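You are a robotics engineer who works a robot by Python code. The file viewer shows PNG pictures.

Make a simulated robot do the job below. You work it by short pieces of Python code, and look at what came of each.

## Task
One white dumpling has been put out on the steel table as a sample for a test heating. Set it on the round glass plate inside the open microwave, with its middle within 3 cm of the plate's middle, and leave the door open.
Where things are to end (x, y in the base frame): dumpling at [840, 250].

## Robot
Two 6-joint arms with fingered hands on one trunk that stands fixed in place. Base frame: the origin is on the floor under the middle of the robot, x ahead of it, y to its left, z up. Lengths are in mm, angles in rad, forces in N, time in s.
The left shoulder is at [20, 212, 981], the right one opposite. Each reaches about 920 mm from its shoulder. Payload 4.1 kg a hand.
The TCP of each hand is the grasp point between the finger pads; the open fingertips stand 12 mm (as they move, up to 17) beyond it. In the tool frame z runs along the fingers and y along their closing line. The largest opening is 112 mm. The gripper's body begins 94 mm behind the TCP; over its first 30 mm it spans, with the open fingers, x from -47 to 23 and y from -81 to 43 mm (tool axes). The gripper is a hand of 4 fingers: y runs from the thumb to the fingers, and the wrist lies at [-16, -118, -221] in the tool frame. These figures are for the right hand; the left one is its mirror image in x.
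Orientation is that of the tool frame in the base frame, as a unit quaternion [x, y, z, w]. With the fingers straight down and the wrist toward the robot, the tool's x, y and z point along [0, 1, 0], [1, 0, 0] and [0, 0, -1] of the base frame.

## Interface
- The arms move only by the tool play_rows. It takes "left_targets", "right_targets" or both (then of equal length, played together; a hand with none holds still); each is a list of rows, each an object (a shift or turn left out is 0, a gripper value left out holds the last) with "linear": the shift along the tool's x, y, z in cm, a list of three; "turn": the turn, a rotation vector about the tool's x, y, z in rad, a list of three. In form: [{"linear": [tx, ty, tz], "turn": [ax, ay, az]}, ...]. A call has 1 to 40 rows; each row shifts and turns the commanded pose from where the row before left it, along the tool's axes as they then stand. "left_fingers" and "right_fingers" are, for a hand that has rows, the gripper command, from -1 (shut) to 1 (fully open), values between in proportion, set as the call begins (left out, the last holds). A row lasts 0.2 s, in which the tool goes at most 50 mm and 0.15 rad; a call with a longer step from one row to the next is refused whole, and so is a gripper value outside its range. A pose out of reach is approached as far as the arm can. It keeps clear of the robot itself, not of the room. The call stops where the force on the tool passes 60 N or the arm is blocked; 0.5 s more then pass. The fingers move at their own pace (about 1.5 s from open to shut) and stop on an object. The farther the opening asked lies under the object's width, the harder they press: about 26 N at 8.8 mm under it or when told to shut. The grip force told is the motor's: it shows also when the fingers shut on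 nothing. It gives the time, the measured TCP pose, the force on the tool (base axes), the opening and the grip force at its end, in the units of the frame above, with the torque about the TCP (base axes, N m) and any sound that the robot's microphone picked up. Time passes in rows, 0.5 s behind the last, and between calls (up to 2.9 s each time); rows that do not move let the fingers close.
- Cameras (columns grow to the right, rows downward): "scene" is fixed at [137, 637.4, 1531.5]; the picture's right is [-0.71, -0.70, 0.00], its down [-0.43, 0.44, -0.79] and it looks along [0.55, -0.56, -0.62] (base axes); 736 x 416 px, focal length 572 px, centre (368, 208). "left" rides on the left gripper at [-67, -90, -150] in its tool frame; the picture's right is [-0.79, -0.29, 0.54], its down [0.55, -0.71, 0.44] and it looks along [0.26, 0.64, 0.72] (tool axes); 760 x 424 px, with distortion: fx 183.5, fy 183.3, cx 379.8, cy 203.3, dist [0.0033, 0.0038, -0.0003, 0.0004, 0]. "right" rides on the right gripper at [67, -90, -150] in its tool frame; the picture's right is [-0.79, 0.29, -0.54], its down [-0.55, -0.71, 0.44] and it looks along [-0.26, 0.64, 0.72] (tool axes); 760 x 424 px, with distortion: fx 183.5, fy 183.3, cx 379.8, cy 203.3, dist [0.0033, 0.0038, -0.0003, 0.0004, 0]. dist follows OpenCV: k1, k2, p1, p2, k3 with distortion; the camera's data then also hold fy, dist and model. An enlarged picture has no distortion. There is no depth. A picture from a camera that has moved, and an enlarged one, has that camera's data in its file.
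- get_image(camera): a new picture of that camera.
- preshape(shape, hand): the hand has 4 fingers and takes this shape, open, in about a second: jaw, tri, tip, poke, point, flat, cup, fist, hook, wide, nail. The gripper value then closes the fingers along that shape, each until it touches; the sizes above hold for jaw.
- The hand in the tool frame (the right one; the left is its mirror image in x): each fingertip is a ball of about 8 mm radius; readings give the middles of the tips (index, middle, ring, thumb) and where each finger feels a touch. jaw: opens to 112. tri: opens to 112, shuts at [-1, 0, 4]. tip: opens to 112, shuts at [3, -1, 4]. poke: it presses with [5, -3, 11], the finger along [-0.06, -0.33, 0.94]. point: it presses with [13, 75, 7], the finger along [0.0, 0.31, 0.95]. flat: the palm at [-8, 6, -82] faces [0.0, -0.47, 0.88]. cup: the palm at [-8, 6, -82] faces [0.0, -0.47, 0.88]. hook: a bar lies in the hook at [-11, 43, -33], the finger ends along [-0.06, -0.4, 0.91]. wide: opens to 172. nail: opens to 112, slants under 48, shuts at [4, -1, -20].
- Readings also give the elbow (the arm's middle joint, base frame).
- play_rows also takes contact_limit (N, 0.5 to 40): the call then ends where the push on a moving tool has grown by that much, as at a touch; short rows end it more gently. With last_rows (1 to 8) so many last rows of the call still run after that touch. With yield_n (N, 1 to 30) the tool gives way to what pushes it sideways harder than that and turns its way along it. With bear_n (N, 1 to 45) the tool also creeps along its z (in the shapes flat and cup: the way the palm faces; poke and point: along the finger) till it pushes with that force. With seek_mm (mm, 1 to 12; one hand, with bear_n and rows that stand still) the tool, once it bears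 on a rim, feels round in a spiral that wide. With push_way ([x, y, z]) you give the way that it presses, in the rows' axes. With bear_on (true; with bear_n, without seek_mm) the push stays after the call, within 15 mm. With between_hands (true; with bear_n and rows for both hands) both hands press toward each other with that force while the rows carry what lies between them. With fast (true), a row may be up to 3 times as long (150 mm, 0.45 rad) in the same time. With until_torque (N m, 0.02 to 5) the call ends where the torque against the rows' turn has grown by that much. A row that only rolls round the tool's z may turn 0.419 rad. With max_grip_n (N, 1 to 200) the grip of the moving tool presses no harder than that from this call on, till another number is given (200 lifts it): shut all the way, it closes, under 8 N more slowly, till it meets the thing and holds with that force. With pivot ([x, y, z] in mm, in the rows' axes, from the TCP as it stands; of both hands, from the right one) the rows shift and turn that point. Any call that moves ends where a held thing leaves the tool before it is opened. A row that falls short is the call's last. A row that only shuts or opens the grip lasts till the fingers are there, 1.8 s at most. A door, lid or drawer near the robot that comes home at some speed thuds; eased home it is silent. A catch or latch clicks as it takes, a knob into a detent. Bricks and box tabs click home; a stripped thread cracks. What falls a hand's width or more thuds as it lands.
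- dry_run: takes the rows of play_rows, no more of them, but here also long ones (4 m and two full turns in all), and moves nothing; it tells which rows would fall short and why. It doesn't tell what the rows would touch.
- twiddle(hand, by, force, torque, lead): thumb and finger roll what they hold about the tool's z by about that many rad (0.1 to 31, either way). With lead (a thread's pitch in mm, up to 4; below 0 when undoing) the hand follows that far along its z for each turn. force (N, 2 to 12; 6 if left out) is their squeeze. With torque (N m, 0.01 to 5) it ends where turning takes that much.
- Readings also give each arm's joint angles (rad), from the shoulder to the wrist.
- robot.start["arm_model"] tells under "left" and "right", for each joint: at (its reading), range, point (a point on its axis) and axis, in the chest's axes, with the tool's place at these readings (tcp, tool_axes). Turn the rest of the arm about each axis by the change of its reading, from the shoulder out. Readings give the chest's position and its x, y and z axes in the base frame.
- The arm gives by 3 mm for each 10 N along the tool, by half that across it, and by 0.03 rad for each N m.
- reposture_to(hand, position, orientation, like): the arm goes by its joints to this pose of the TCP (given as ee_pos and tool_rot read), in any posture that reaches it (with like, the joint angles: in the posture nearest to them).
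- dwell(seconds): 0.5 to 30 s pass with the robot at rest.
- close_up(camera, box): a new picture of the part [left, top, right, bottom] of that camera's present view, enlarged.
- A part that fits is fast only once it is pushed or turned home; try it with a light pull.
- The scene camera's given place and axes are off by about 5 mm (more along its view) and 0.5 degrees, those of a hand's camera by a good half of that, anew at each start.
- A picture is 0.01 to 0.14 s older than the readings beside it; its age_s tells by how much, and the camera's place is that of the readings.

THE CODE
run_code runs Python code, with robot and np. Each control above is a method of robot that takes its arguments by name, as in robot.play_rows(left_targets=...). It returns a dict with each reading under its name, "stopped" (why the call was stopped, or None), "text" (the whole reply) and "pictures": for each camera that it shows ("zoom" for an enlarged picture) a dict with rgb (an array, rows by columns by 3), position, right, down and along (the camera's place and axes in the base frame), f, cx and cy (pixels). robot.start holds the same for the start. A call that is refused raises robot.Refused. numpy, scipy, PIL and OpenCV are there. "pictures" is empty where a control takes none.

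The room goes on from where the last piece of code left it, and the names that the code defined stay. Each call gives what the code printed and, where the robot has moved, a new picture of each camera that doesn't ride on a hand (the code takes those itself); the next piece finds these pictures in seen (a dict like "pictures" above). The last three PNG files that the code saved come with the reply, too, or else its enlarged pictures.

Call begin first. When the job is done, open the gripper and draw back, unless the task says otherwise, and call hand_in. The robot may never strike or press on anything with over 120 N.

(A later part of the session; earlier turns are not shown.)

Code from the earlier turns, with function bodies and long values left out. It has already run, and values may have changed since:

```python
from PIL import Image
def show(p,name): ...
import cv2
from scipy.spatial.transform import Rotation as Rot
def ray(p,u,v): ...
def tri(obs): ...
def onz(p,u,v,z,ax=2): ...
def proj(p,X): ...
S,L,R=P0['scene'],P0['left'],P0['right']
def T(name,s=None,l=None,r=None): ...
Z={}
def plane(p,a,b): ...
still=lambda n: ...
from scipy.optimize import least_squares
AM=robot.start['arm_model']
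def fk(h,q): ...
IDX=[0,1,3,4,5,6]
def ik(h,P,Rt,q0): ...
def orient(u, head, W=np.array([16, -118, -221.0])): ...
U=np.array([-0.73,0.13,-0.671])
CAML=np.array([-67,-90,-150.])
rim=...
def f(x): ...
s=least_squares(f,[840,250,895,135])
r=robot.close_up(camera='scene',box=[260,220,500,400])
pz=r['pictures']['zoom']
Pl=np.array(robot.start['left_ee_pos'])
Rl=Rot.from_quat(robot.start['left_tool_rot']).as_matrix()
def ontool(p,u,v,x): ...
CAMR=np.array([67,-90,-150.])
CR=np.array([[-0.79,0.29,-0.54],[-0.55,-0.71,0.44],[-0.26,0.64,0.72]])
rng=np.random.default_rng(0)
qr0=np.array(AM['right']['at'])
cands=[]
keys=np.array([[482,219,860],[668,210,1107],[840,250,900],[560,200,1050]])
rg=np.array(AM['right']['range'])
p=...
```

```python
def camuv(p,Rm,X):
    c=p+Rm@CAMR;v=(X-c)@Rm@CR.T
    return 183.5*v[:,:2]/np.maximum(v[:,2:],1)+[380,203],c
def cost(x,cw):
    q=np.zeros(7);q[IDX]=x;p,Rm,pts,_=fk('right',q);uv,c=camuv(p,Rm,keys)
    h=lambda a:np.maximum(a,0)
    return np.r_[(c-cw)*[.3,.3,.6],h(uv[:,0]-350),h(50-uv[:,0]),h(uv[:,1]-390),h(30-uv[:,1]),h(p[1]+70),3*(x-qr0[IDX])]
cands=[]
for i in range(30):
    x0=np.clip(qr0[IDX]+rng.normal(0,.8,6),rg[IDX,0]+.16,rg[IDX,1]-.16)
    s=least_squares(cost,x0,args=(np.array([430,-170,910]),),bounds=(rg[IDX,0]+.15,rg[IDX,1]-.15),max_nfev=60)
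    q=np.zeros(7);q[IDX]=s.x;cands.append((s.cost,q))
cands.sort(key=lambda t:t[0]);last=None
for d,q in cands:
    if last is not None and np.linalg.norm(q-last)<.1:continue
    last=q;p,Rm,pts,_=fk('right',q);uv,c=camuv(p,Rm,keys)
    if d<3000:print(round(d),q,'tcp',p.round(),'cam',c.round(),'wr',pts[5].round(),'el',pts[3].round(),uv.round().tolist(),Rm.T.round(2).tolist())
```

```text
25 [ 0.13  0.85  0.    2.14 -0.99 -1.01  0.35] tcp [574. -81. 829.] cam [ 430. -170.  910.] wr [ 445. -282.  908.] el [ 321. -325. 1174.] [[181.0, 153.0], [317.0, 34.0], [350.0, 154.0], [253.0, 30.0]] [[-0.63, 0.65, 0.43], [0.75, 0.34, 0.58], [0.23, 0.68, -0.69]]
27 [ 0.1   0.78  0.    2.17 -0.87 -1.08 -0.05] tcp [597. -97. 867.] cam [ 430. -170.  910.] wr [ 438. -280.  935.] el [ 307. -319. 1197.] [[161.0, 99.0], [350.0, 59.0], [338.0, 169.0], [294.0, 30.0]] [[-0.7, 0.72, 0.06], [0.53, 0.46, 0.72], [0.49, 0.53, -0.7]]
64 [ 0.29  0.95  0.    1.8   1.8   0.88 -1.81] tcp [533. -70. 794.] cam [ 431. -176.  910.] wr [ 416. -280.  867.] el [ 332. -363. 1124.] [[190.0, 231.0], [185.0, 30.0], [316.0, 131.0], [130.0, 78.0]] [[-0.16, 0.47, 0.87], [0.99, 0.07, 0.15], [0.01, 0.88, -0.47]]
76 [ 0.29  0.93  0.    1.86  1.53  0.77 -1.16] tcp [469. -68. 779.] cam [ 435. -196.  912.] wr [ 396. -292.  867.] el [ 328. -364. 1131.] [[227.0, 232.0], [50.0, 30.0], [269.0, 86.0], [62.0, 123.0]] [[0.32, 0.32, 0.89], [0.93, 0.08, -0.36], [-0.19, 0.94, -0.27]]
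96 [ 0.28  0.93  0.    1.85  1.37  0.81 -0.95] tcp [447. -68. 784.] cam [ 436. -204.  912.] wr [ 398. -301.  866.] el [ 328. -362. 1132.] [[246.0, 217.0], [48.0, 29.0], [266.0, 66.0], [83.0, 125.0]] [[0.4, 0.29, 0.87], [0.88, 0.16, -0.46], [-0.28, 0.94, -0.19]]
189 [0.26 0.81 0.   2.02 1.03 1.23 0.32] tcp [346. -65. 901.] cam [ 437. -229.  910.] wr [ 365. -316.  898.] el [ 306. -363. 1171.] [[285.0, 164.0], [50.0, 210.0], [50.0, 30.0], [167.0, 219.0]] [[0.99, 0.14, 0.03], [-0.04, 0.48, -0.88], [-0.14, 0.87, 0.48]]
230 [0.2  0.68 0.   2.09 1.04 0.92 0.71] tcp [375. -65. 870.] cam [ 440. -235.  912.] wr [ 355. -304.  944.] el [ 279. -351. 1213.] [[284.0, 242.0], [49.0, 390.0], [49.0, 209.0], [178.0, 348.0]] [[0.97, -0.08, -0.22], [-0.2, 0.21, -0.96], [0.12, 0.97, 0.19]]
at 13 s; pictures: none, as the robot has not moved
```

```python
ST={}
def upd(r):
    for k,v in r.items():
        if k.startswith(('left_','right_')):ST[k]=v
    return r
upd(robot.start)
def pose(h):return np.array(ST[h+'_ee_pos']),Rot.from_quat(ST[h+'_tool_rot']).as_matrix()
CMD={h:pose(h) for h in('left','right')}
def mkrows(P0,R0,P1,R1,step=25,ang=0.08):
    rv=Rot.from_matrix(R0.T@R1).as_rotvec()
    n=int(max(1,np.ceil(np.linalg.norm(P1-P0)/step),np.ceil(np.linalg.norm(rv)/ang)))
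    rows=[]
    for i in range(n):
        Ri=R0@Rot.from_rotvec(rv*i/n).as_matrix()
        rows.append({'linear':(Ri.T@(P1-P0)/n/10).tolist(),'turn':(rv/n).tolist()})
    return rows
def rep(h,r):
    print(h,'stop',r['stopped'],'pos',r[h+'_ee_pos'],'F',r[h+'_contact_force'],'gap',r[h+'_finger_gap'],'grip',r[h+'_finger_force'],'q',r[h+'_joint angles'])
def move(h,P1,R1=None,step=25,ang=0.08,dry=False,**kw):
    P0_,R0=pose(h);R1=R0 if R1 is None else R1
    rows=mkrows(P0_,R0,np.array(P1,float),R1,step,ang)
    if dry:
        r=robot.dry_run(**{h+'_targets':rows});print(r['text']);return r
    r=upd(robot.play_rows(**{h+'_targets':rows},**kw));rep(h,r)
    print('  ang err',np.linalg.norm(Rot.from_matrix(R1.T@pose(h)[1]).as_rotvec()).round(3))
    return r
qv=np.array([0.1,0.78,0,2.17,-0.87,-1.08,-0.05]);pv,Rv,_,_=fk('right',qv)
pv=np.array([560,-185,885.]);qv,e=ik('right',pv,Rv,qv);print(qv,e)
r=move('right',[450,-220,1130],contact_limit=None) if False else move('right',[450,-220,1130])
qa=np.array(ST['right_joint angles'])
for t in np.linspace(0,1,9):
    p,Rm,pts,_=fk('right',qa+(qv-qa)*t);print(p.round(),'fingers',(p+Rm@[0,75,5]).round(),'wr',pts[5].round(),'el',pts[3].round())
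print(r['text'])
```

```text
[ 0.32  0.64  0.    2.26 -1.12 -1.09  0.03] 1.678424726401239e-11
right stop None pos [450.6, -219.4, 1129.6] F [-1.2, 0.6, -0.2] gap 111.5 grip 0.0 q [-0.38, 0.007, 0.0, 1.78, -0.391, 0.85, 0.112]
  ang err 0.003
[ 451. -219. 1131.] fingers [ 521. -194. 1126.] wr [ 345. -275. 1353.] el [  57. -325. 1336.]
[ 504. -230. 1099.] fingers [ 574. -204. 1100.] wr [ 376. -279. 1310.] el [  86. -319. 1334.]
[ 547. -237. 1064.] fingers [ 616. -208. 1071.] wr [ 401. -287. 1263.] el [ 116. -317. 1328.]
[ 578. -239. 1026.] fingers [ 644. -206. 1040.] wr [ 420. -299. 1212.] el [ 145. -318. 1318.]
[ 598. -235.  988.] fingers [ 660. -198. 1007.] wr [ 431. -312. 1160.] el [ 174. -324. 1304.]
[ 604. -226.  951.] fingers [ 662. -185.  977.] wr [ 435. -327. 1107.] el [ 200. -334. 1286.]
[ 599. -212.  920.] fingers [ 651. -169.  953.] wr [ 430. -342. 1054.] el [ 223. -347. 1265.]
[ 583. -197.  897.] fingers [ 630. -156.  938.] wr [ 419. -356. 1002.] el [ 243. -363. 1241.]
[ 560. -185.  885.] fingers [ 602. -149.  935.] wr [ 400. -367.  954.] el [ 259. -381. 1214.]
clock: 15.6
left_ee_pos: [359.7, 395.5, 1115.7]
left_tool_rot: [0.576, 0.817, 0.0, 0.001]
left_contact_force: [0.2, -0.3, -0.8]
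left_ft_torque: [0.03, 0.01, -0.01]
left_finger_gap: 50.8
left_finger_force: 0.0
left_shape: tri
left_fingertips: [[-9.0, 33.0, 3.5], [11.0, 32.8, 4.1], [26.5, -21.9, -44.9], [-0.3, -34.1, 3.0]]
left_joint angles: [-0.086, -0.286, 0.0, 2.053, -0.733, 0.866, 0.654]
left_elbow: [-49.8, 344.9, 1325.2]
right_ee_pos: [450.6, -219.4, 1129.6]
right_tool_rot: [0.576, 0.818, 0.001, -0.001]
right_contact_force: [-1.2, 0.6, -0.2]
right_ft_torque: [0.02, 0.01, 0.0]
right_finger_gap: 111.5
right_finger_force: 0.0
right_shape: jaw
right_fingertips: [[12.0, 63.0, 4.4], [-11.2, 64.0, 4.3], [-33.7, 64.1, 0.4], [-0.5, -64.1, 2.2]]
right_joint angles: [-0.38, 0.007, 0.0, 1.78, -0.391, 0.85, 0.112]
right_elbow: [57.1, -324.5, 1333.3]
right joints allow a turn about the tool's z of: [2.094, -1.571]
chest position: [0.9, 0.6, 981.6]
chest axes: [[1.0, 0.0, 0.0], [0.0, 1.0, 0.0], [0.0, 0.0, 1.0]]
at 16 s; pictures: scene
```

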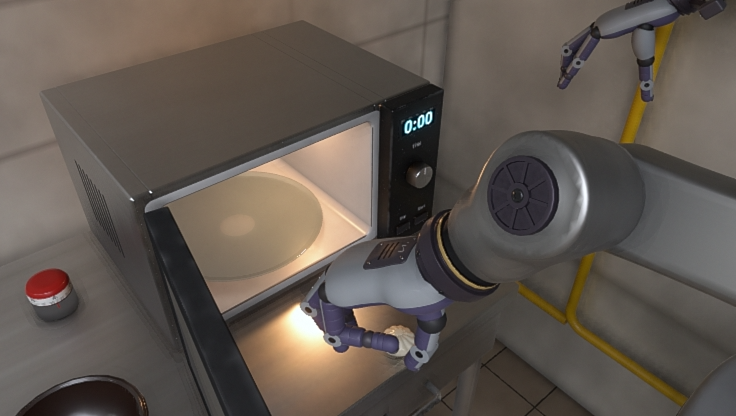

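```python
def cam(c,name=None,sc=2):
    p=robot.get_image(camera=c)['pictures'][c]
    im=Image.fromarray(p['rgb']);im.resize((im.width*sc,im.height*sc),Image.LANCZOS).save((name or c)+'.png');return p
R1=cam('right')
for X in ([560,-185,885],[660,-200,1000],[400,-367,954],[426,-15,843],[483,-552,900]):print(X,proj(R1,X)*2)
```

```text
[560, -185, 885] [677.18 460.95]
[660, -200, 1000] [783.41 386.72]
[400, -367, 954] [723.13 735.93]
[426, -15, 843] [456.89 425.4 ]
[483, -552, 900] [865.09 769.04]
at 16 s; pictures: right.png
```

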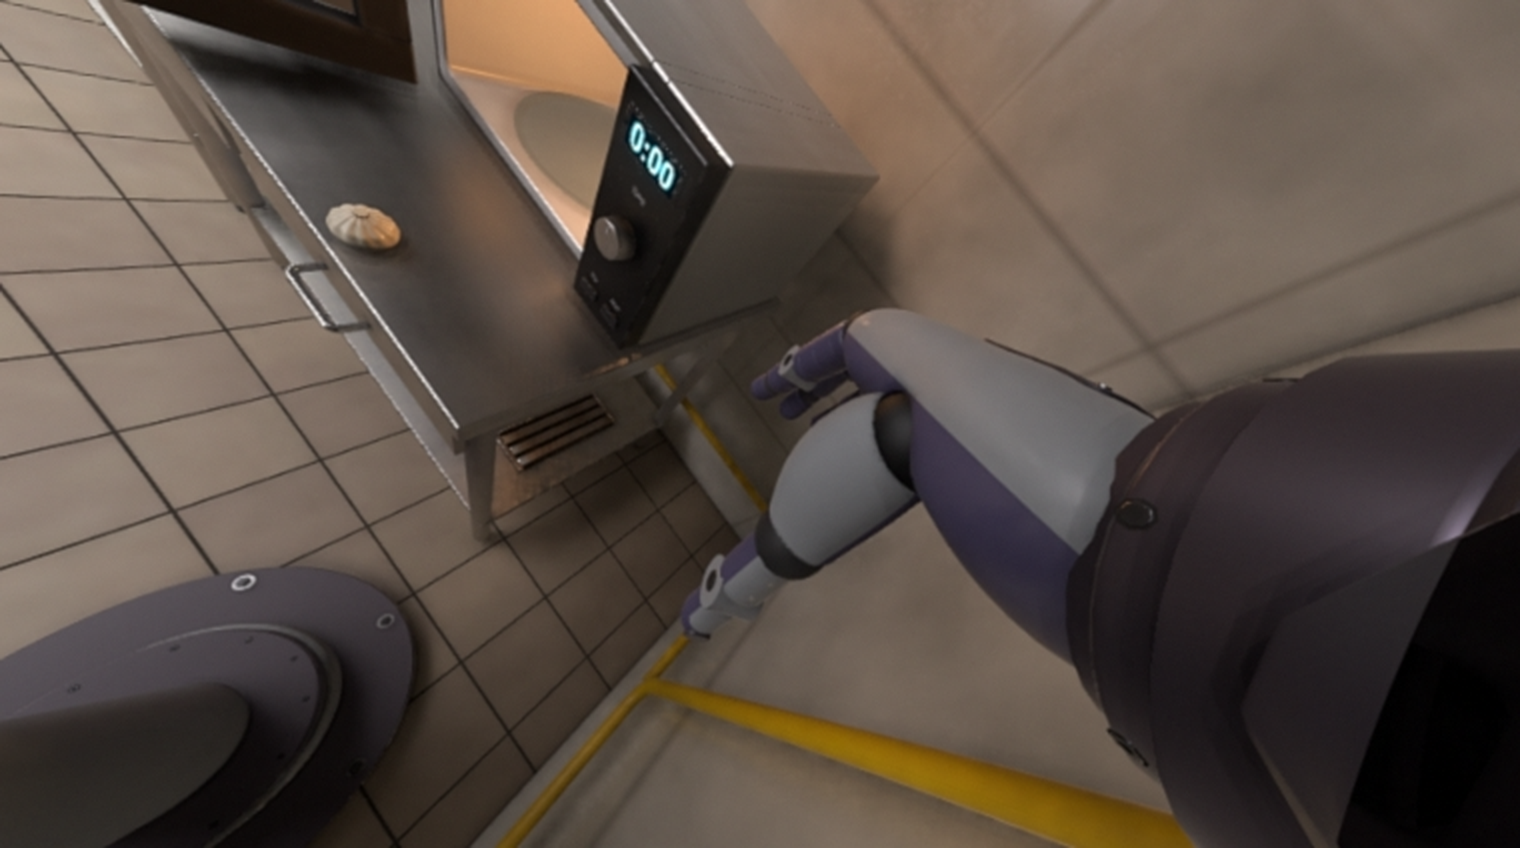

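```python
print('corner',tri([(R1,457/2,433/2),(R,587/2,603/2),(S,1037/2,570/2)]))
r=upd(robot.reposture_to(hand='right',position=pv.tolist(),orientation=Rot.from_matrix(Rv).as_quat().tolist(),like=qv.tolist()));rep('right',r)
R2=cam('right')
def zoom(c,X,half=30,name=None):
    p=robot.get_image(camera=c)['pictures'][c];u,v=proj(p,X);H,W=p['rgb'].shape[:2]
    hw=half*W/H
    u=np.clip(u,hw,W-hw);v=np.clip(v,half,H-half)
    z=robot.close_up(camera=c,box=[int(u-hw),int(v-half),int(u+hw),int(v+half)])['pictures']['zoom']
    show(z,(name or 'z_'+c)+'.png');return z
Z2=zoom('right',[482,219,860],16)
```

```text
corner (array([425.88, -17.82, 838.14]), array([3.76, 2.24, 3.19]))
right stop None pos [559.6, -185.3, 885.2] F [0.0, -0.2, 0.0] gap 111.7 grip 0.1 q [0.319, 0.639, 0.0, 2.258, -1.121, -1.091, 0.028]
at 19 s; pictures: scene, right.png, z_right.png
```

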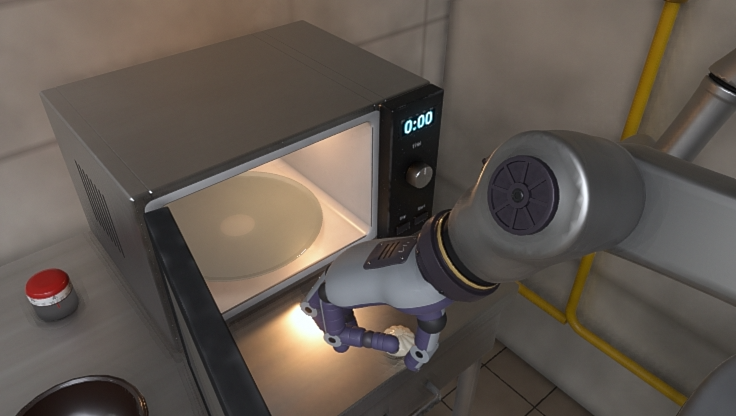

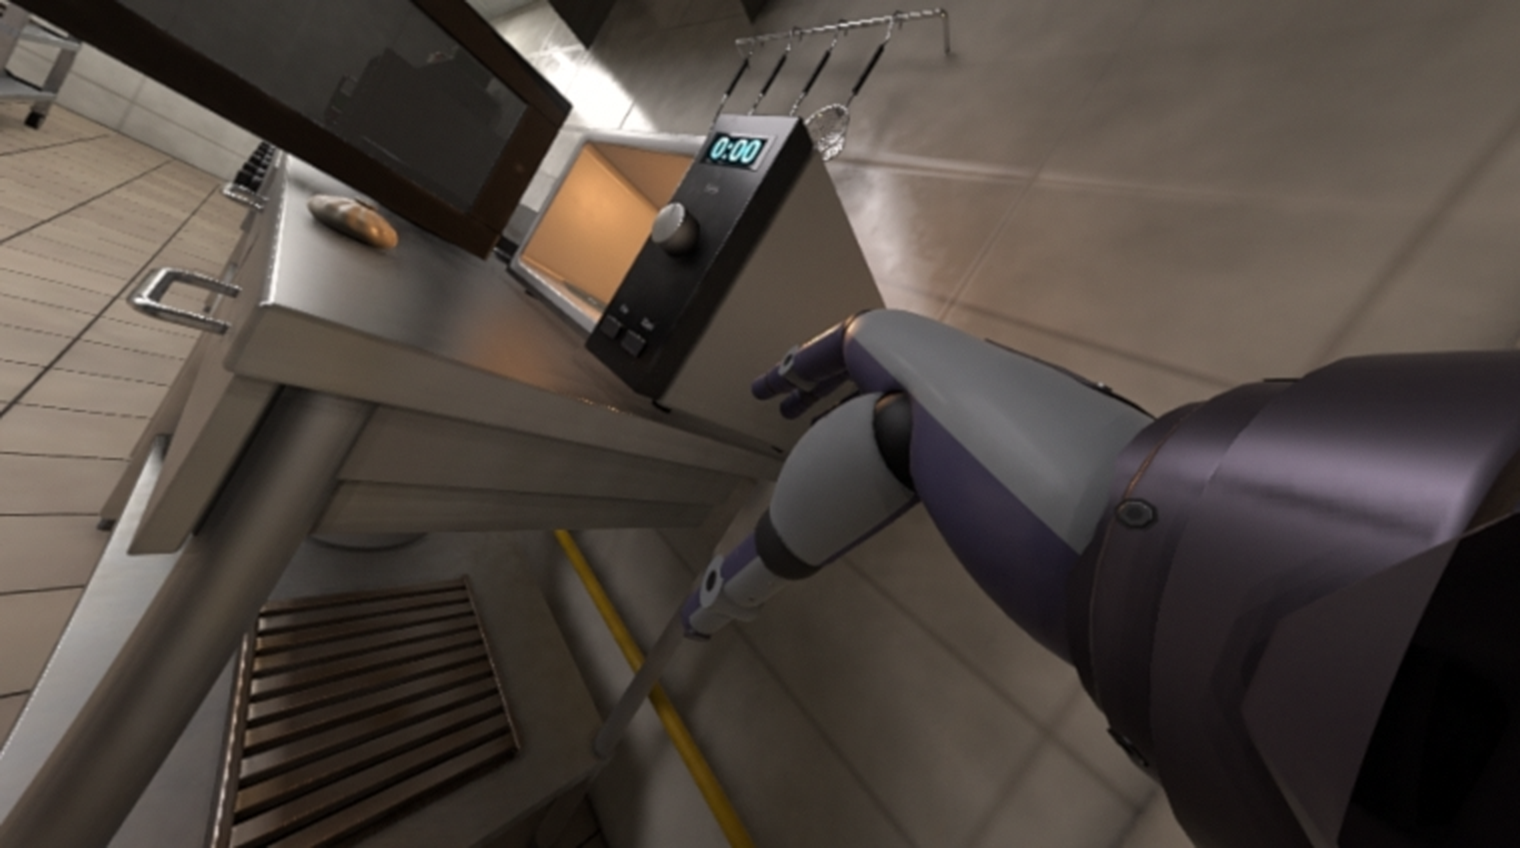

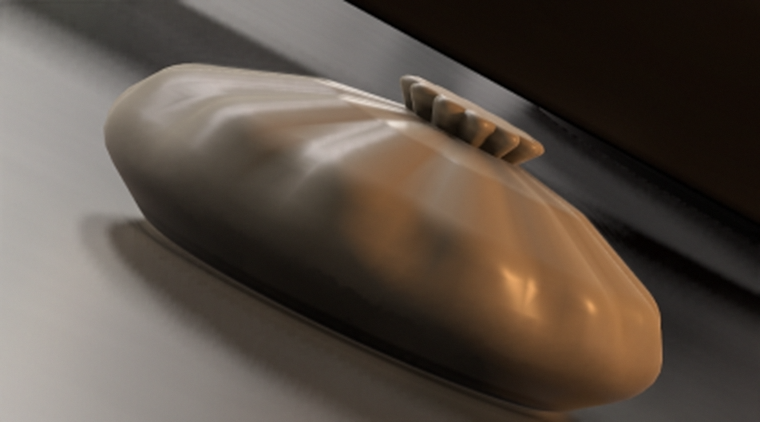

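```python
from PIL import ImageDraw
def rect(p,X,half=50,N=900,name='rect',grid=10,marks=()):
    X=np.array(X,float);o=np.array(p['position']);a=X-o;a/=np.linalg.norm(a)
    rt=np.cross(a,[0,0,1]);rt/=np.linalg.norm(rt);up=np.cross(rt,a)
    M=int(N*0.66);s=2*half/N
    g=X+((np.arange(N)-N/2)*s)[None,:,None]*rt-((np.arange(M)-M/2)*s)[:,None,None]*up-o
    c=np.stack([g@p['right'],g@p['down'],g@p['along']],-1)
    mx=(p['cx']+p['f']*c[...,0]/c[...,2]).astype('f4');my=(p['cy']+p.get('fy',p['f'])*c[...,1]/c[...,2]).astype('f4')
    im=cv2.remap(p['rgb'],mx,my,cv2.INTER_CUBIC);im=(255*(im/255.)**0.7).astype('u1')
    im=Image.fromarray(im);d=ImageDraw.Draw(im,'RGBA')
    for k in range(-int(half//grid),int(half//grid)+1):
        t=k*grid/s
        d.line([(N/2+t,0),(N/2+t,M)],fill=(0,255,0,60));d.line([(0,M/2-t),(N,M/2-t)],fill=(0,255,0,60))
        d.text((N/2+t+2,2),str(k*grid));d.text((2,M/2-t),str(k*grid))
    for m in marks:
        v=np.array(m)-o;v=v*((X-o)@a)/(v@a)+o-X;u_,v_=N/2+v@rt/s,M/2-v@up/s
        d.ellipse([u_-3,v_-3,u_+3,v_+3],fill=(255,0,0,255))
    im.save(name+'.png')
Z2=zoom('right',[482,219,860],24)
rect(Z2,[482,219,860],45,marks=[[481.5,219.3,879]])
print(Z2['position'])
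print('corner',tri([(R2,262/2,305/2),(R1,457/2,433/2),(R,587/2,603/2)]))
print('open TL',tri([(R2,586/2,145/2),(R,570/2,24/2),(L,733/2,178/2)]))
```

```text
[ 392.  -255.   927.4]
corner (array([424.88, -18.24, 844.45]), array([3.58, 5.1 , 3.32]))
open TL (array([ 697.65,  435.5 , 1101.43]), array([2.72, 4.08, 6.49]))
at 19 s; pictures: z_right.png, rect.png
```

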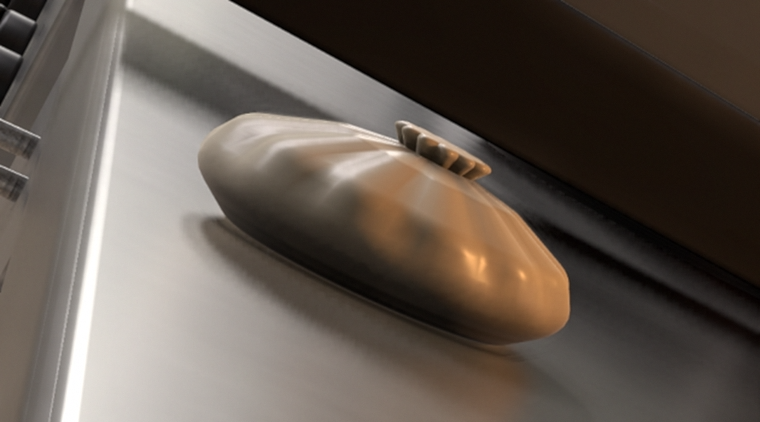

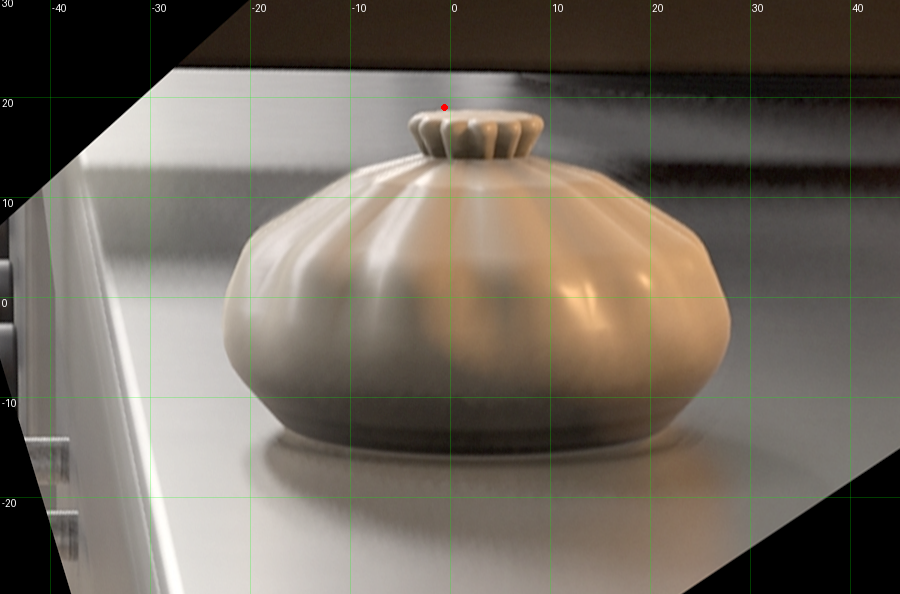

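```python
U=np.array([-0.79,0.138,-0.597]);U/=np.linalg.norm(U)
RG=orient(U,10)
for nm,t in dict(index=(-9,33,3.5),middle=(11,32.8,4.1),thumb=(-.3,-34.1,3),ringPIP=(33,25,-42),ringtip=(26.5,-22,-45),wrist=(16,-118,-221),cam=CAML).items():print(nm,RG@np.array(t))
Ppre=np.array([475,220,980.]);qp,e=ik('left',Ppre,RG,[-0.36,0.39,0,2.44,0.98,-1.05,0.34]);print(qp,e)
qa=np.array(ST['left_joint angles'])
for t in np.linspace(0,1,9):
    p,Rm,pts,_=fk('left',qa+(qp-qa)*t);print(p.round(),'fingers',(p+Rm@[0,70,-30]).round(),'wr',pts[5].round(),'el',pts[3].round())
q=qp
for P in ([482,219,866],[482,219,925],[660,232,925],[840,250,925],[840,250,905]):
    q,e=ik('left',np.array(P),RG,q);_,_,pts,_=fk('left',q)
    print(P,'err %.1f'%e,q,'elbow',pts[3].round(),'wrist',pts[5].round(),'cam',(P+RG@CAML).round())
```

```text
index [21.26 25.27  9.58]
middle [11.72 32.13 -6.61]
thumb [-12.22 -31.36  -6.26]
ringPIP [-37.34  45.58   2.45]
ringtip [-56.56   2.09   2.89]
wrist [-225.44  -39.75  103.04]
cam [-118.67  -63.89  130.09]
[-0.41  0.28  0.    2.45  1.02 -1.06  0.33] 1.6491148540755208e-13
[ 361.  396. 1116.] fingers [ 427.  419. 1146.] wr [ 245.  372. 1338.] el [ -49.  344. 1325.]
[ 404.  312. 1092.] fingers [ 470.  333. 1122.] wr [ 270.  354. 1300.] el [ -23.  345. 1329.]
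[ 435.  238. 1081.] fingers [ 499.  264. 1112.] wr [ 287.  331. 1262.] el [   3.  343. 1332.]
[ 459.  184. 1077.] fingers [ 521.  217. 1107.] wr [ 297.  307. 1225.] el [  29.  339. 1333.]
[ 481.  152. 1072.] fingers [ 538.  195. 1099.] wr [ 299.  280. 1189.] el [  55.  332. 1334.]
[ 498.  143. 1060.] fingers [ 546.  197. 1083.] wr [ 294.  254. 1156.] el [  79.  323. 1334.]
[ 506.  154. 1038.] fingers [ 543.  217. 1059.] wr [ 283.  228. 1127.] el [ 103.  311. 1333.]
[ 500.  181. 1009.] fingers [ 522.  251. 1030.] wr [ 268.  203. 1103.] el [ 125.  296. 1331.]
[475. 220. 980.] fingers [ 482.  291. 1008.] wr [ 249.  180. 1083.] el [ 146.  280. 1327.]
[482, 219, 866] err 0.0 [-0.31  0.73  0.    2.54  0.76 -1.4   0.78] elbow [ 282.  222. 1249.] wrist [256. 179. 969.] cam [363. 155. 996.]
[482, 219, 925] err 0.0 [-0.37  0.49  0.    2.51  0.87 -1.21  0.58] elbow [ 214.  250. 1300.] wrist [ 256.  179. 1028.] cam [ 363.  155. 1055.]
[660, 232, 925] err 0.0 [-0.18  0.66  0.    1.85  0.89 -0.85  0.2 ] elbow [ 274.  262. 1252.] wrist [ 434.  192. 1028.] cam [ 541.  168. 1055.]
[840, 250, 925] err 0.0 [-0.04  1.03  0.    0.89  1.49 -0.49 -0.64] elbow [ 358.  256. 1138.] wrist [ 614.  210. 1028.] cam [ 721.  186. 1055.]
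[840, 250, 905] err 0.0 [-0.03  1.06  0.    0.9   1.42 -0.49 -0.56] elbow [ 362.  254. 1128.] wrist [ 614.  210. 1008.] cam [ 721.  186. 1035.]
at 19 s; pictures: none, as the robot has not moved
```

```python
RG=orient(U,18)
qp,e=ik('left',Ppre,RG,qp);print(qp,e)
r=upd(robot.reposture_to(hand='left',position=Ppre.tolist(),orientation=Rot.from_matrix(RG).as_quat().tolist(),like=qp.tolist()));rep('left',r)
r=upd(robot.play_rows(left_targets=still(4),left_fingers=0.4));rep('left',r);print(r['left_fingertips'])
L1=cam('left');R3=cam('right')
ZL1=zoom('left',[482,219,879],30)
```

```text
[-0.47  0.34  0.    2.38  1.19 -1.17  0.32] 3.3405745052124984e-13
left stop None pos [474.4, 219.9, 979.7] F [1.2, 0.4, 0.1] gap 50.9 grip 0.1 q [-0.468, 0.335, 0.0, 2.381, 1.189, -1.162, 0.318]
left stop None pos [474.8, 219.7, 979.9] F [-0.2, 0.9, -0.1] gap 75.7 grip 0.0 q [-0.468, 0.335, 0.0, 2.381, 1.187, -1.161, 0.318]
[[-10.2, 47.0, 4.0], [10.5, 47.1, 4.4], [26.5, -21.9, -44.9], [-0.2, -48.0, 3.1]]
at 23 s; pictures: scene, left.png, right.png, z_left.png
```

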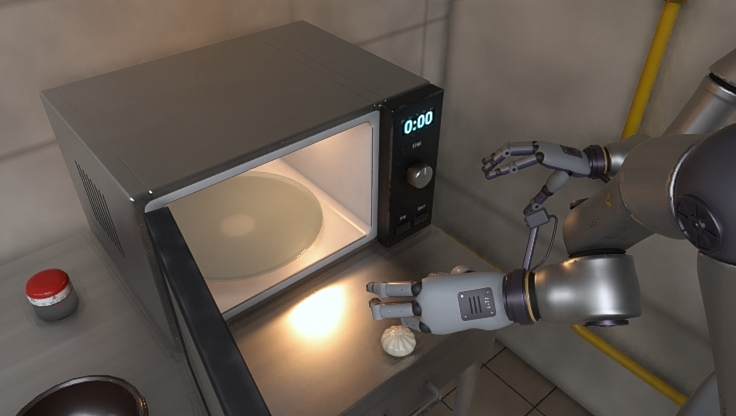

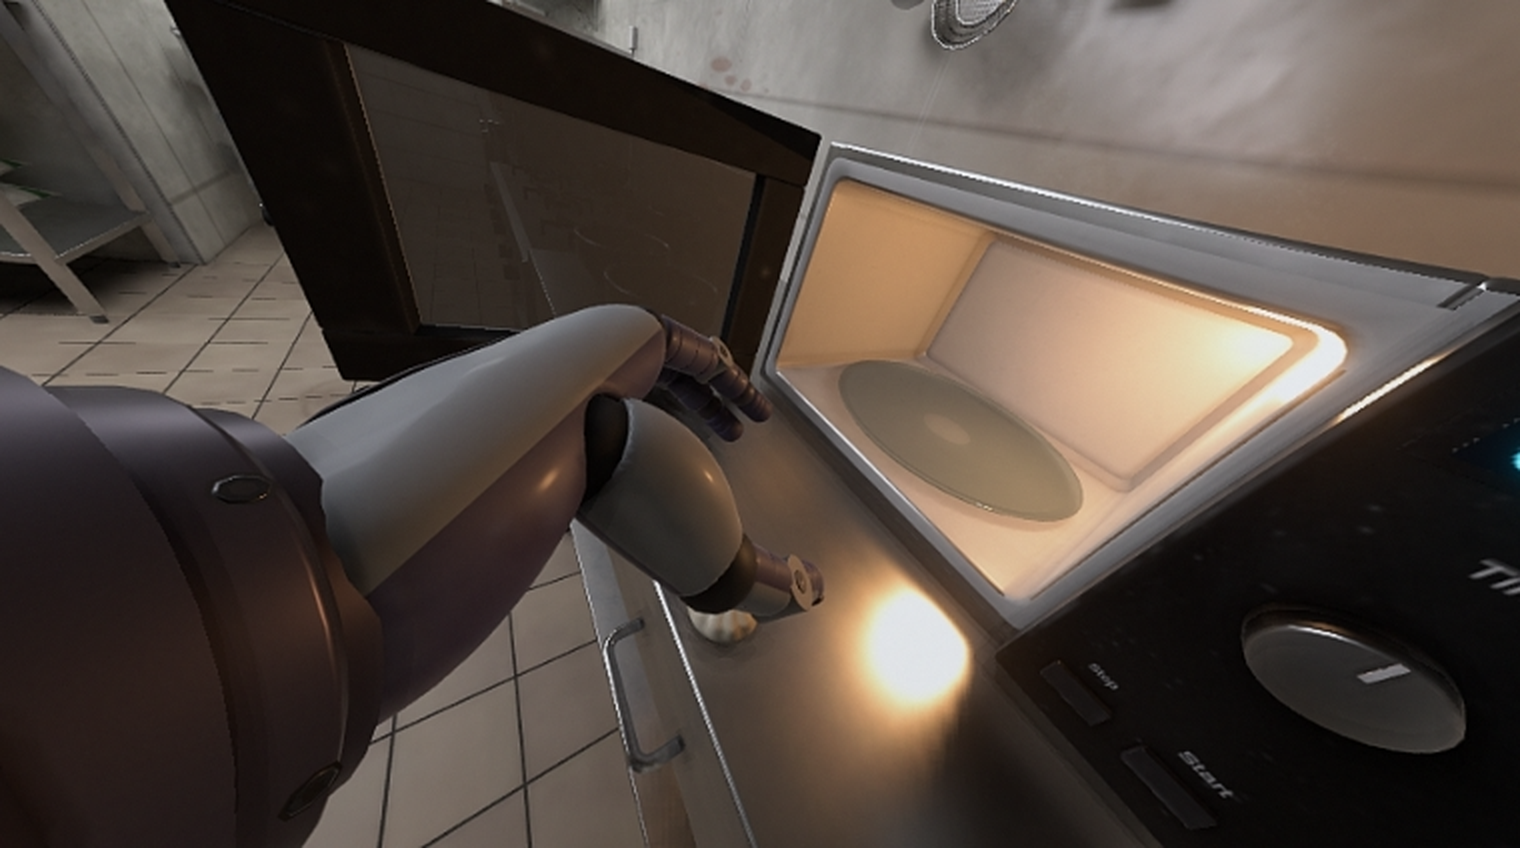

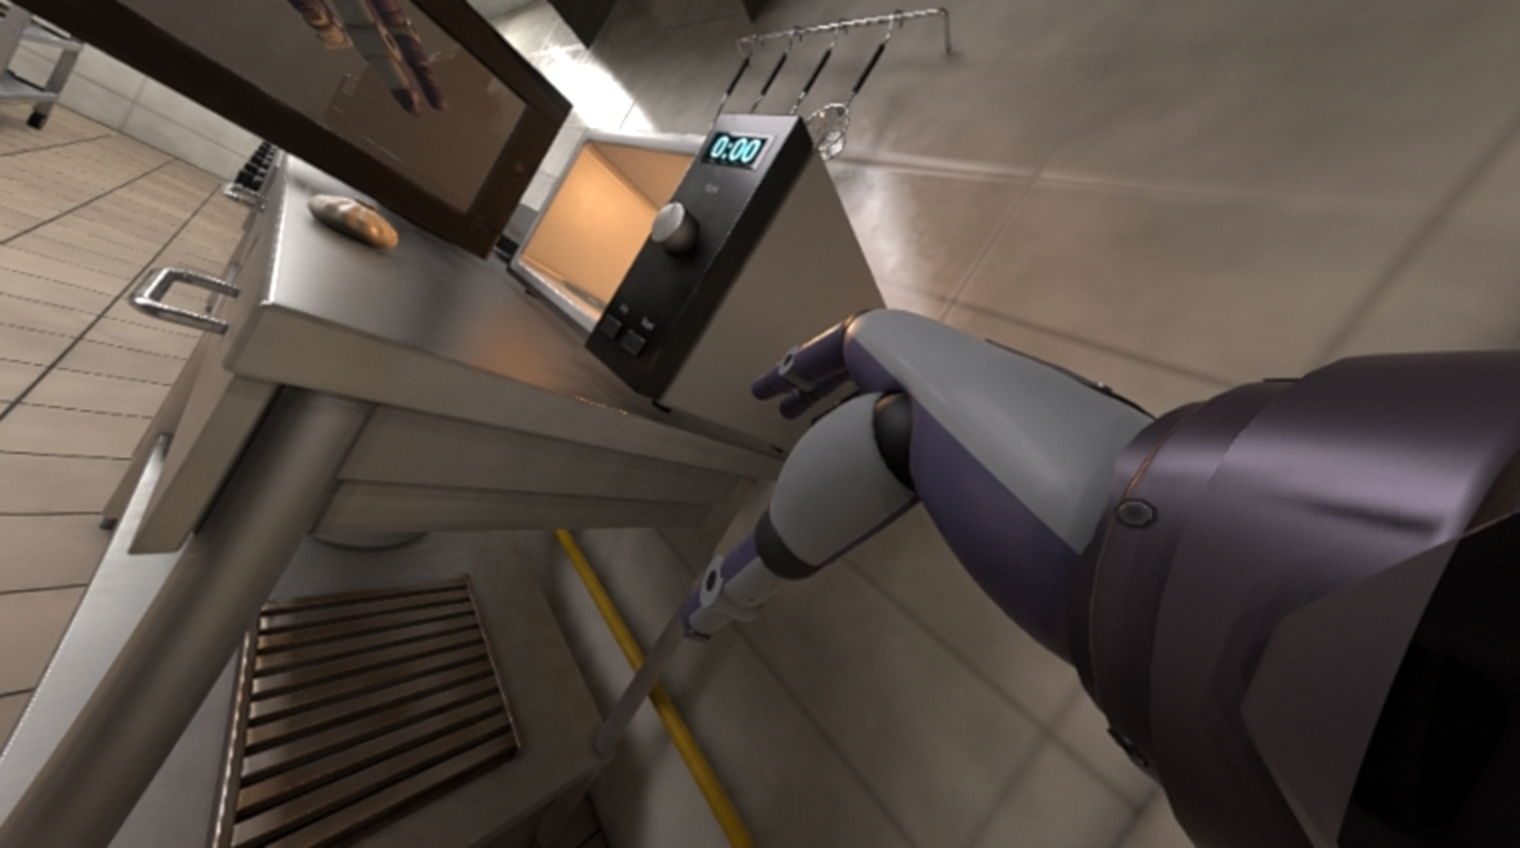

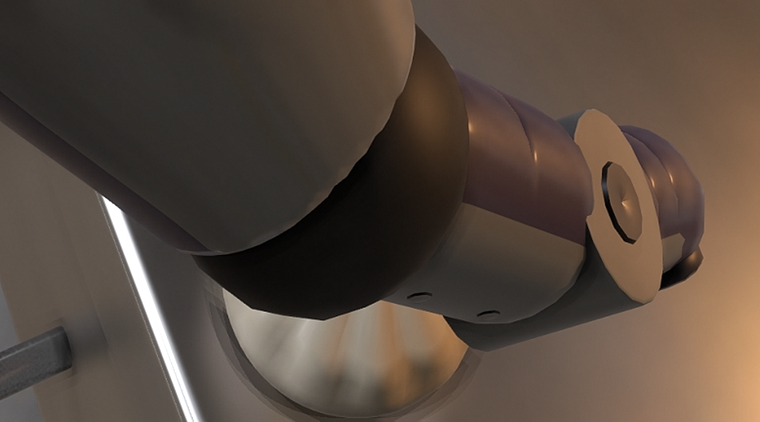

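```python
print('open TL',tri([(L1,838/2,177/2),(L,733/2,178/2)]))
print('hub',tri([(L1,947/2,429/2),(L,932/2,186/2),(S,237,225),(R,348,140)]))
# top edge of opening on the front plane
nrm=np.array([0.9965,-0.083,0]);pf=np.array([673,262,1000.])
def onpl(p,u,v,n=nrm,p0=pf):
    o,d=ray(p,u,v);return o+d*((p0-o)@n)/(d@n)
for uv in [(850,180),(1100,254),(1320,320),(1000,592),(880,477),(780,378)]:print(uv,onpl(L1,uv[0]/2,uv[1]/2))
rimL1=[(838,385),(850,365),(885,360),(950,378),(1020,420),(1070,470),(1082,500),(1055,520),(990,510),(920,478),(860,425)]
rim2=[(L1,u/2,v/2) for u,v in rimL1]+[(Z['mwleft'],u,v) for u,v in rim['mwleft']]+[(Z['mwscene'],u,v) for u,v in rim['mwscene']]
s=least_squares(lambda x:np.array([np.linalg.norm(onz(p,u,v,x[2])[:2]-x[:2])-x[3] for p,u,v in rim2]),[840,250,895,135]);print('rim',s.x,s.fun.std())
PIN=np.array([5.3,-0.6,3.6]);D=np.array([482.5,219.3,858.5])
PG=D-RG@PIN;print('grasp tcp',PG)
r=move('left',PG+[0,0,35],RG,step=15)
L2=cam('left');ZL2=zoom('left',D,60);ZR=zoom('right',D+[0,0,25],55);rect(ZR,D+[-10,0,20],80)
```

```text
open TL (array([ 688.89,  431.02, 1111.  ]), array([0.73, 0.73]))
hub (array([836.35, 249.24, 890.22]), array([1.94, 2.19, 2.68, 4.67]))
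(850, 180) [ 685.58  412.98 1111.16]
(1100, 254) [ 667.69  198.27 1113.92]
(1320, 320) [ 660.55  112.56 1113.36]
(1000, 592) [660.23 108.64 887.85]
(880, 477) [670.75 235.01 885.8 ]
(780, 378) [685.56 412.79 886.36]
rim [843.23 251.87 900.34 152.69] 2.2906554655787037
grasp tcp [482.72 218.93 864.92]
left stop None pos [482.3, 221.4, 899.9] F [0.1, 0.3, -0.1] gap 75.7 grip 0.0 q [-0.398, 0.623, 0.0, 2.445, 1.004, -1.307, 0.658]
  ang err 0.002
at 25 s; pictures: scene, z_left.png, z_right.png, rect.png
```

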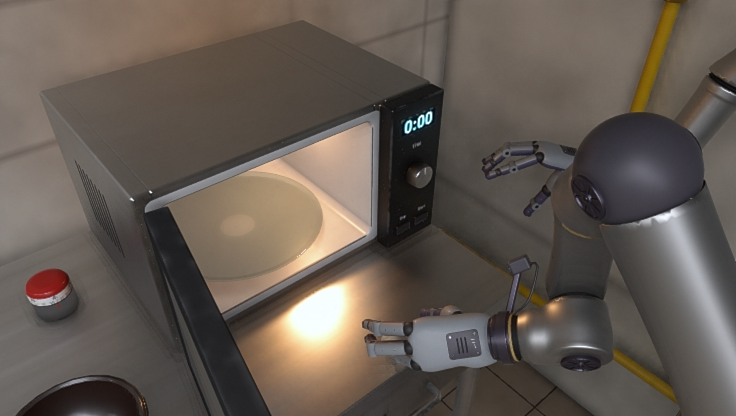

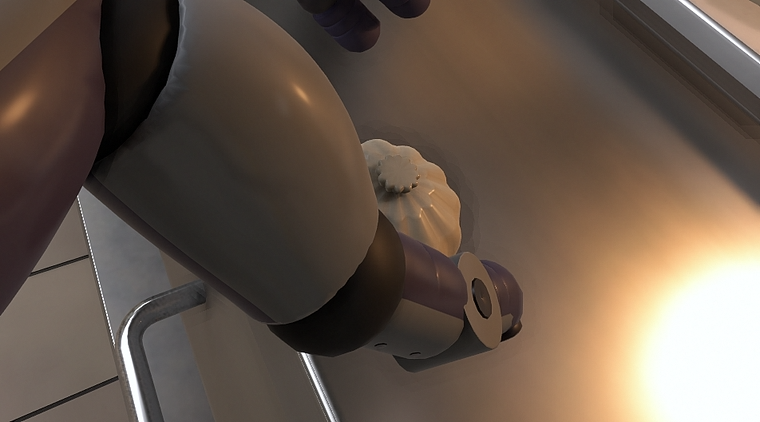

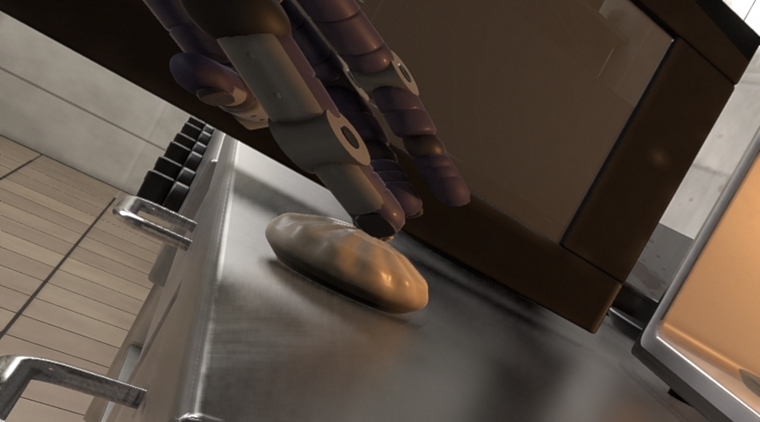

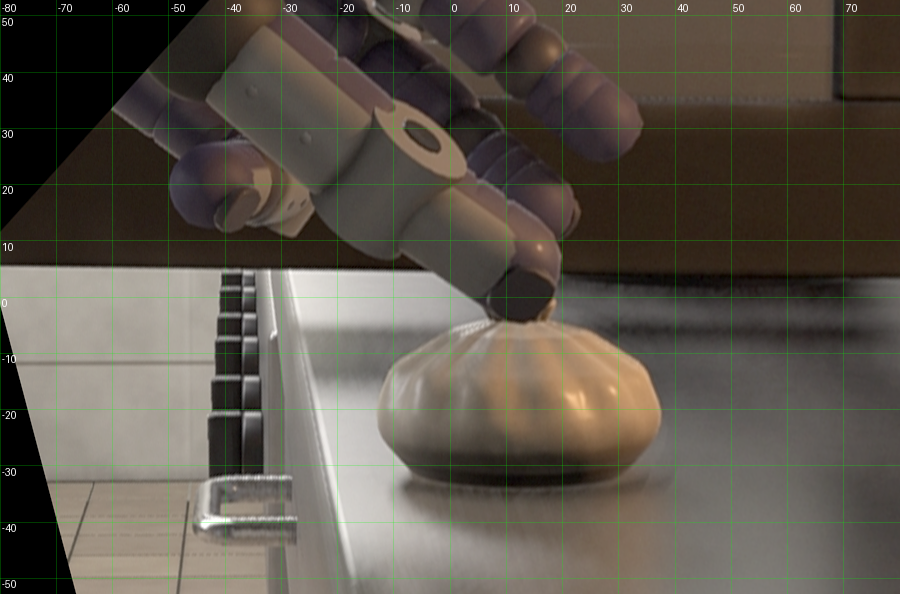

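```python
print(onz(ZL2,398,168,878.5), tri([(ZL2,398,168),(Z['left'],379,167),(Z['right'],387,173),(Z['scene'],376,133),(Z2,444,143)]))
P,Rm=pose('left')
for t in ST['left_fingertips']:print(P+Rm@np.array(t),proj(ZL2,P+Rm@np.array(t)))
r=move('left',PG+[0,0,8],RG,step=5,contact_limit=3)
ZL3=zoom('left',D,60);ZR=zoom('right',D+[0,0,15],45);rect(ZR,D,60,marks=[pose('left')[0]+pose('left')[1]@np.array(t) for t in ST['left_fingertips']])
```

```text
[483.6  220.57 878.5 ] (array([483.23, 219.83, 878.03]), array([0.94, 1.81, 1.29, 1.08, 1.32]))
[505.15 262.15 912.  ] [402.01 -10.97]
[494.3  268.13 895.41] [354.7   22.76]
[426.11 215.76 902.76] [239.62 201.93]
[470.35 175.55 891.65] [477.03 289.42]
left stop None pos [482.8, 215.8, 873.0] F [0.0, -0.5, 0.6] gap 75.7 grip 0.0 q [-0.382, 0.733, 0.0, 2.445, 0.976, -1.37, 0.754]
  ang err 0.005
at 27 s; pictures: scene, z_left.png, z_right.png, rect.png
```

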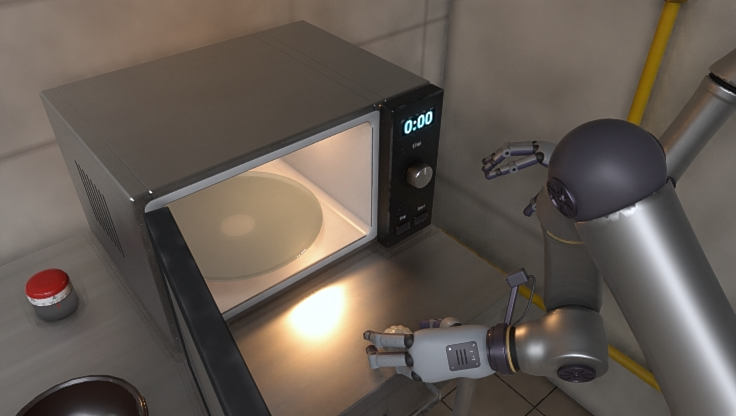

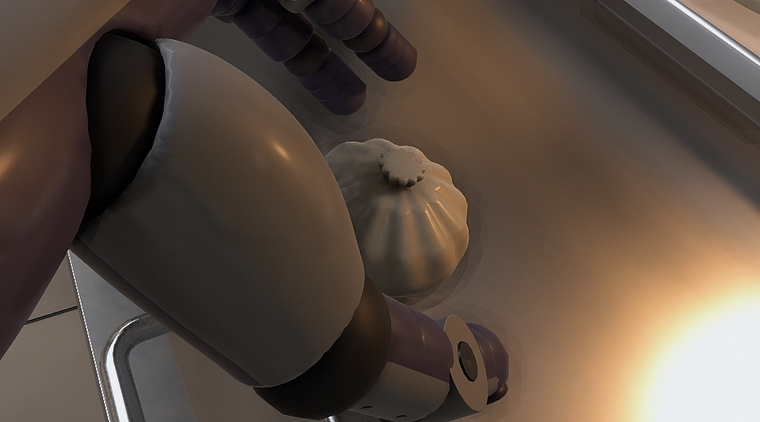

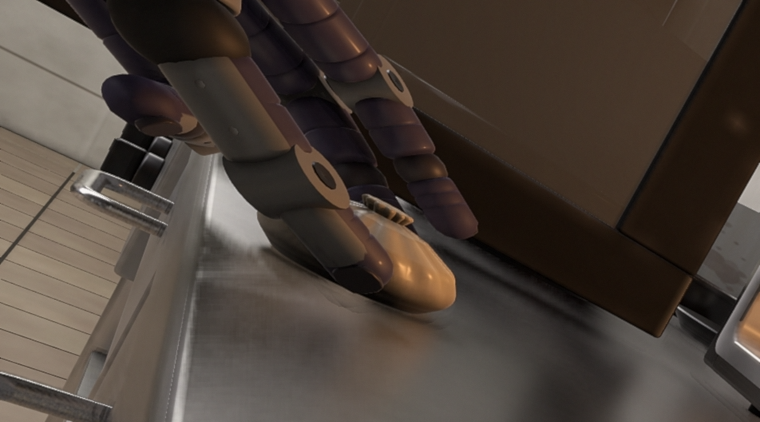

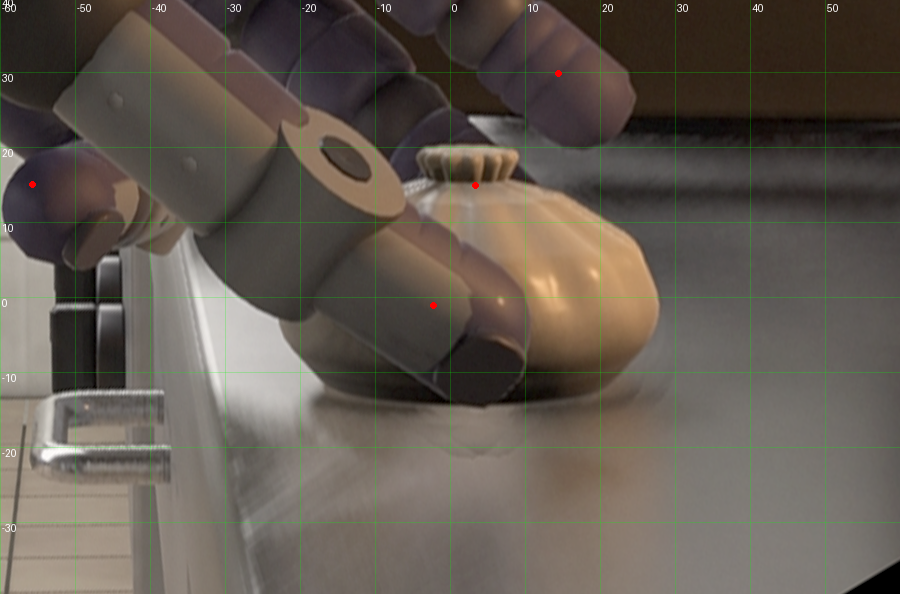

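```python
P,Rm=pose('left')
r=move('left',P+[0.5,2,-10],Rm,step=1.5,contact_limit=2)
print(r['text'])
ZL3=zoom('left',D,60);ZR=zoom('right',D+[0,0,15],45);rect(ZR,D,60,marks=[pose('left')[0]+pose('left')[1]@np.array(t) for t in ST['left_fingertips']])
```

```text
left stop stopped in row 6 (left hand): the force on the tool changed by as much as was asked; the commanded pose now lies on the row's line, as far along as the tool got pos [483.2, 218.4, 868.0] F [0.1, -0.1, 1.6] gap 77.1 grip 0.1 q [-0.377, 0.749, 0.0, 2.45, 0.965, -1.381, 0.773]
  ang err 0.003
clock: 28.2
left_ee_pos: [483.2, 218.4, 868.0]
left_tool_rot: [0.164, 0.878, -0.007, 0.45]
left_contact_force: [0.1, -0.1, 1.6]
left_ft_torque: [-0.1, 0.0, 0.01]
left_finger_gap: 77.1
left_finger_force: 0.1
left_shape: tri
left_fingertips: [[-10.2, 47.0, 4.0], [10.5, 47.1, 4.4], [26.5, -21.9, -44.9], [-0.5, -47.4, 3.4]]
left_touch: [-, -, -, [4.7, -52.0, 11.9]]
left_joint angles: [-0.377, 0.749, 0.0, 2.45, 0.965, -1.381, 0.773]
left_elbow: [279.6, 202.2, 1250.8]
right_ee_pos: [559.7, -185.7, 885.3]
right_tool_rot: [0.373, 0.842, 0.367, 0.128]
right_contact_force: [-0.6, 0.3, -0.4]
right_ft_torque: [0.01, -0.02, -0.01]
right_finger_gap: 111.7
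right_finger_force: 0.1
right_shape: jaw
right_fingertips: [[12.0, 63.0, 4.4], [-11.2, 64.0, 4.3], [-33.7, 64.1, 0.4], [-0.5, -64.1, 2.2]]
right_joint angles: [0.319, 0.639, 0.0, 2.257, -1.121, -1.089, 0.03]
right_elbow: [257.5, -379.6, 1215.4]
left joints allow a turn about the tool's z of: [0.349, -1.92]
chest position: [0.9, 0.6, 981.6]
chest axes: [[1.0, 0.0, 0.0], [0.0, 1.0, 0.0], [0.0, 0.0, 1.0]]
stopped in row 6 (left hand): the force on the tool changed by as much as was asked; the commanded pose now lies on the row's line, as far along as the tool got
at 28 s; pictures: scene, z_left.png, z_right.png, rect.png
```

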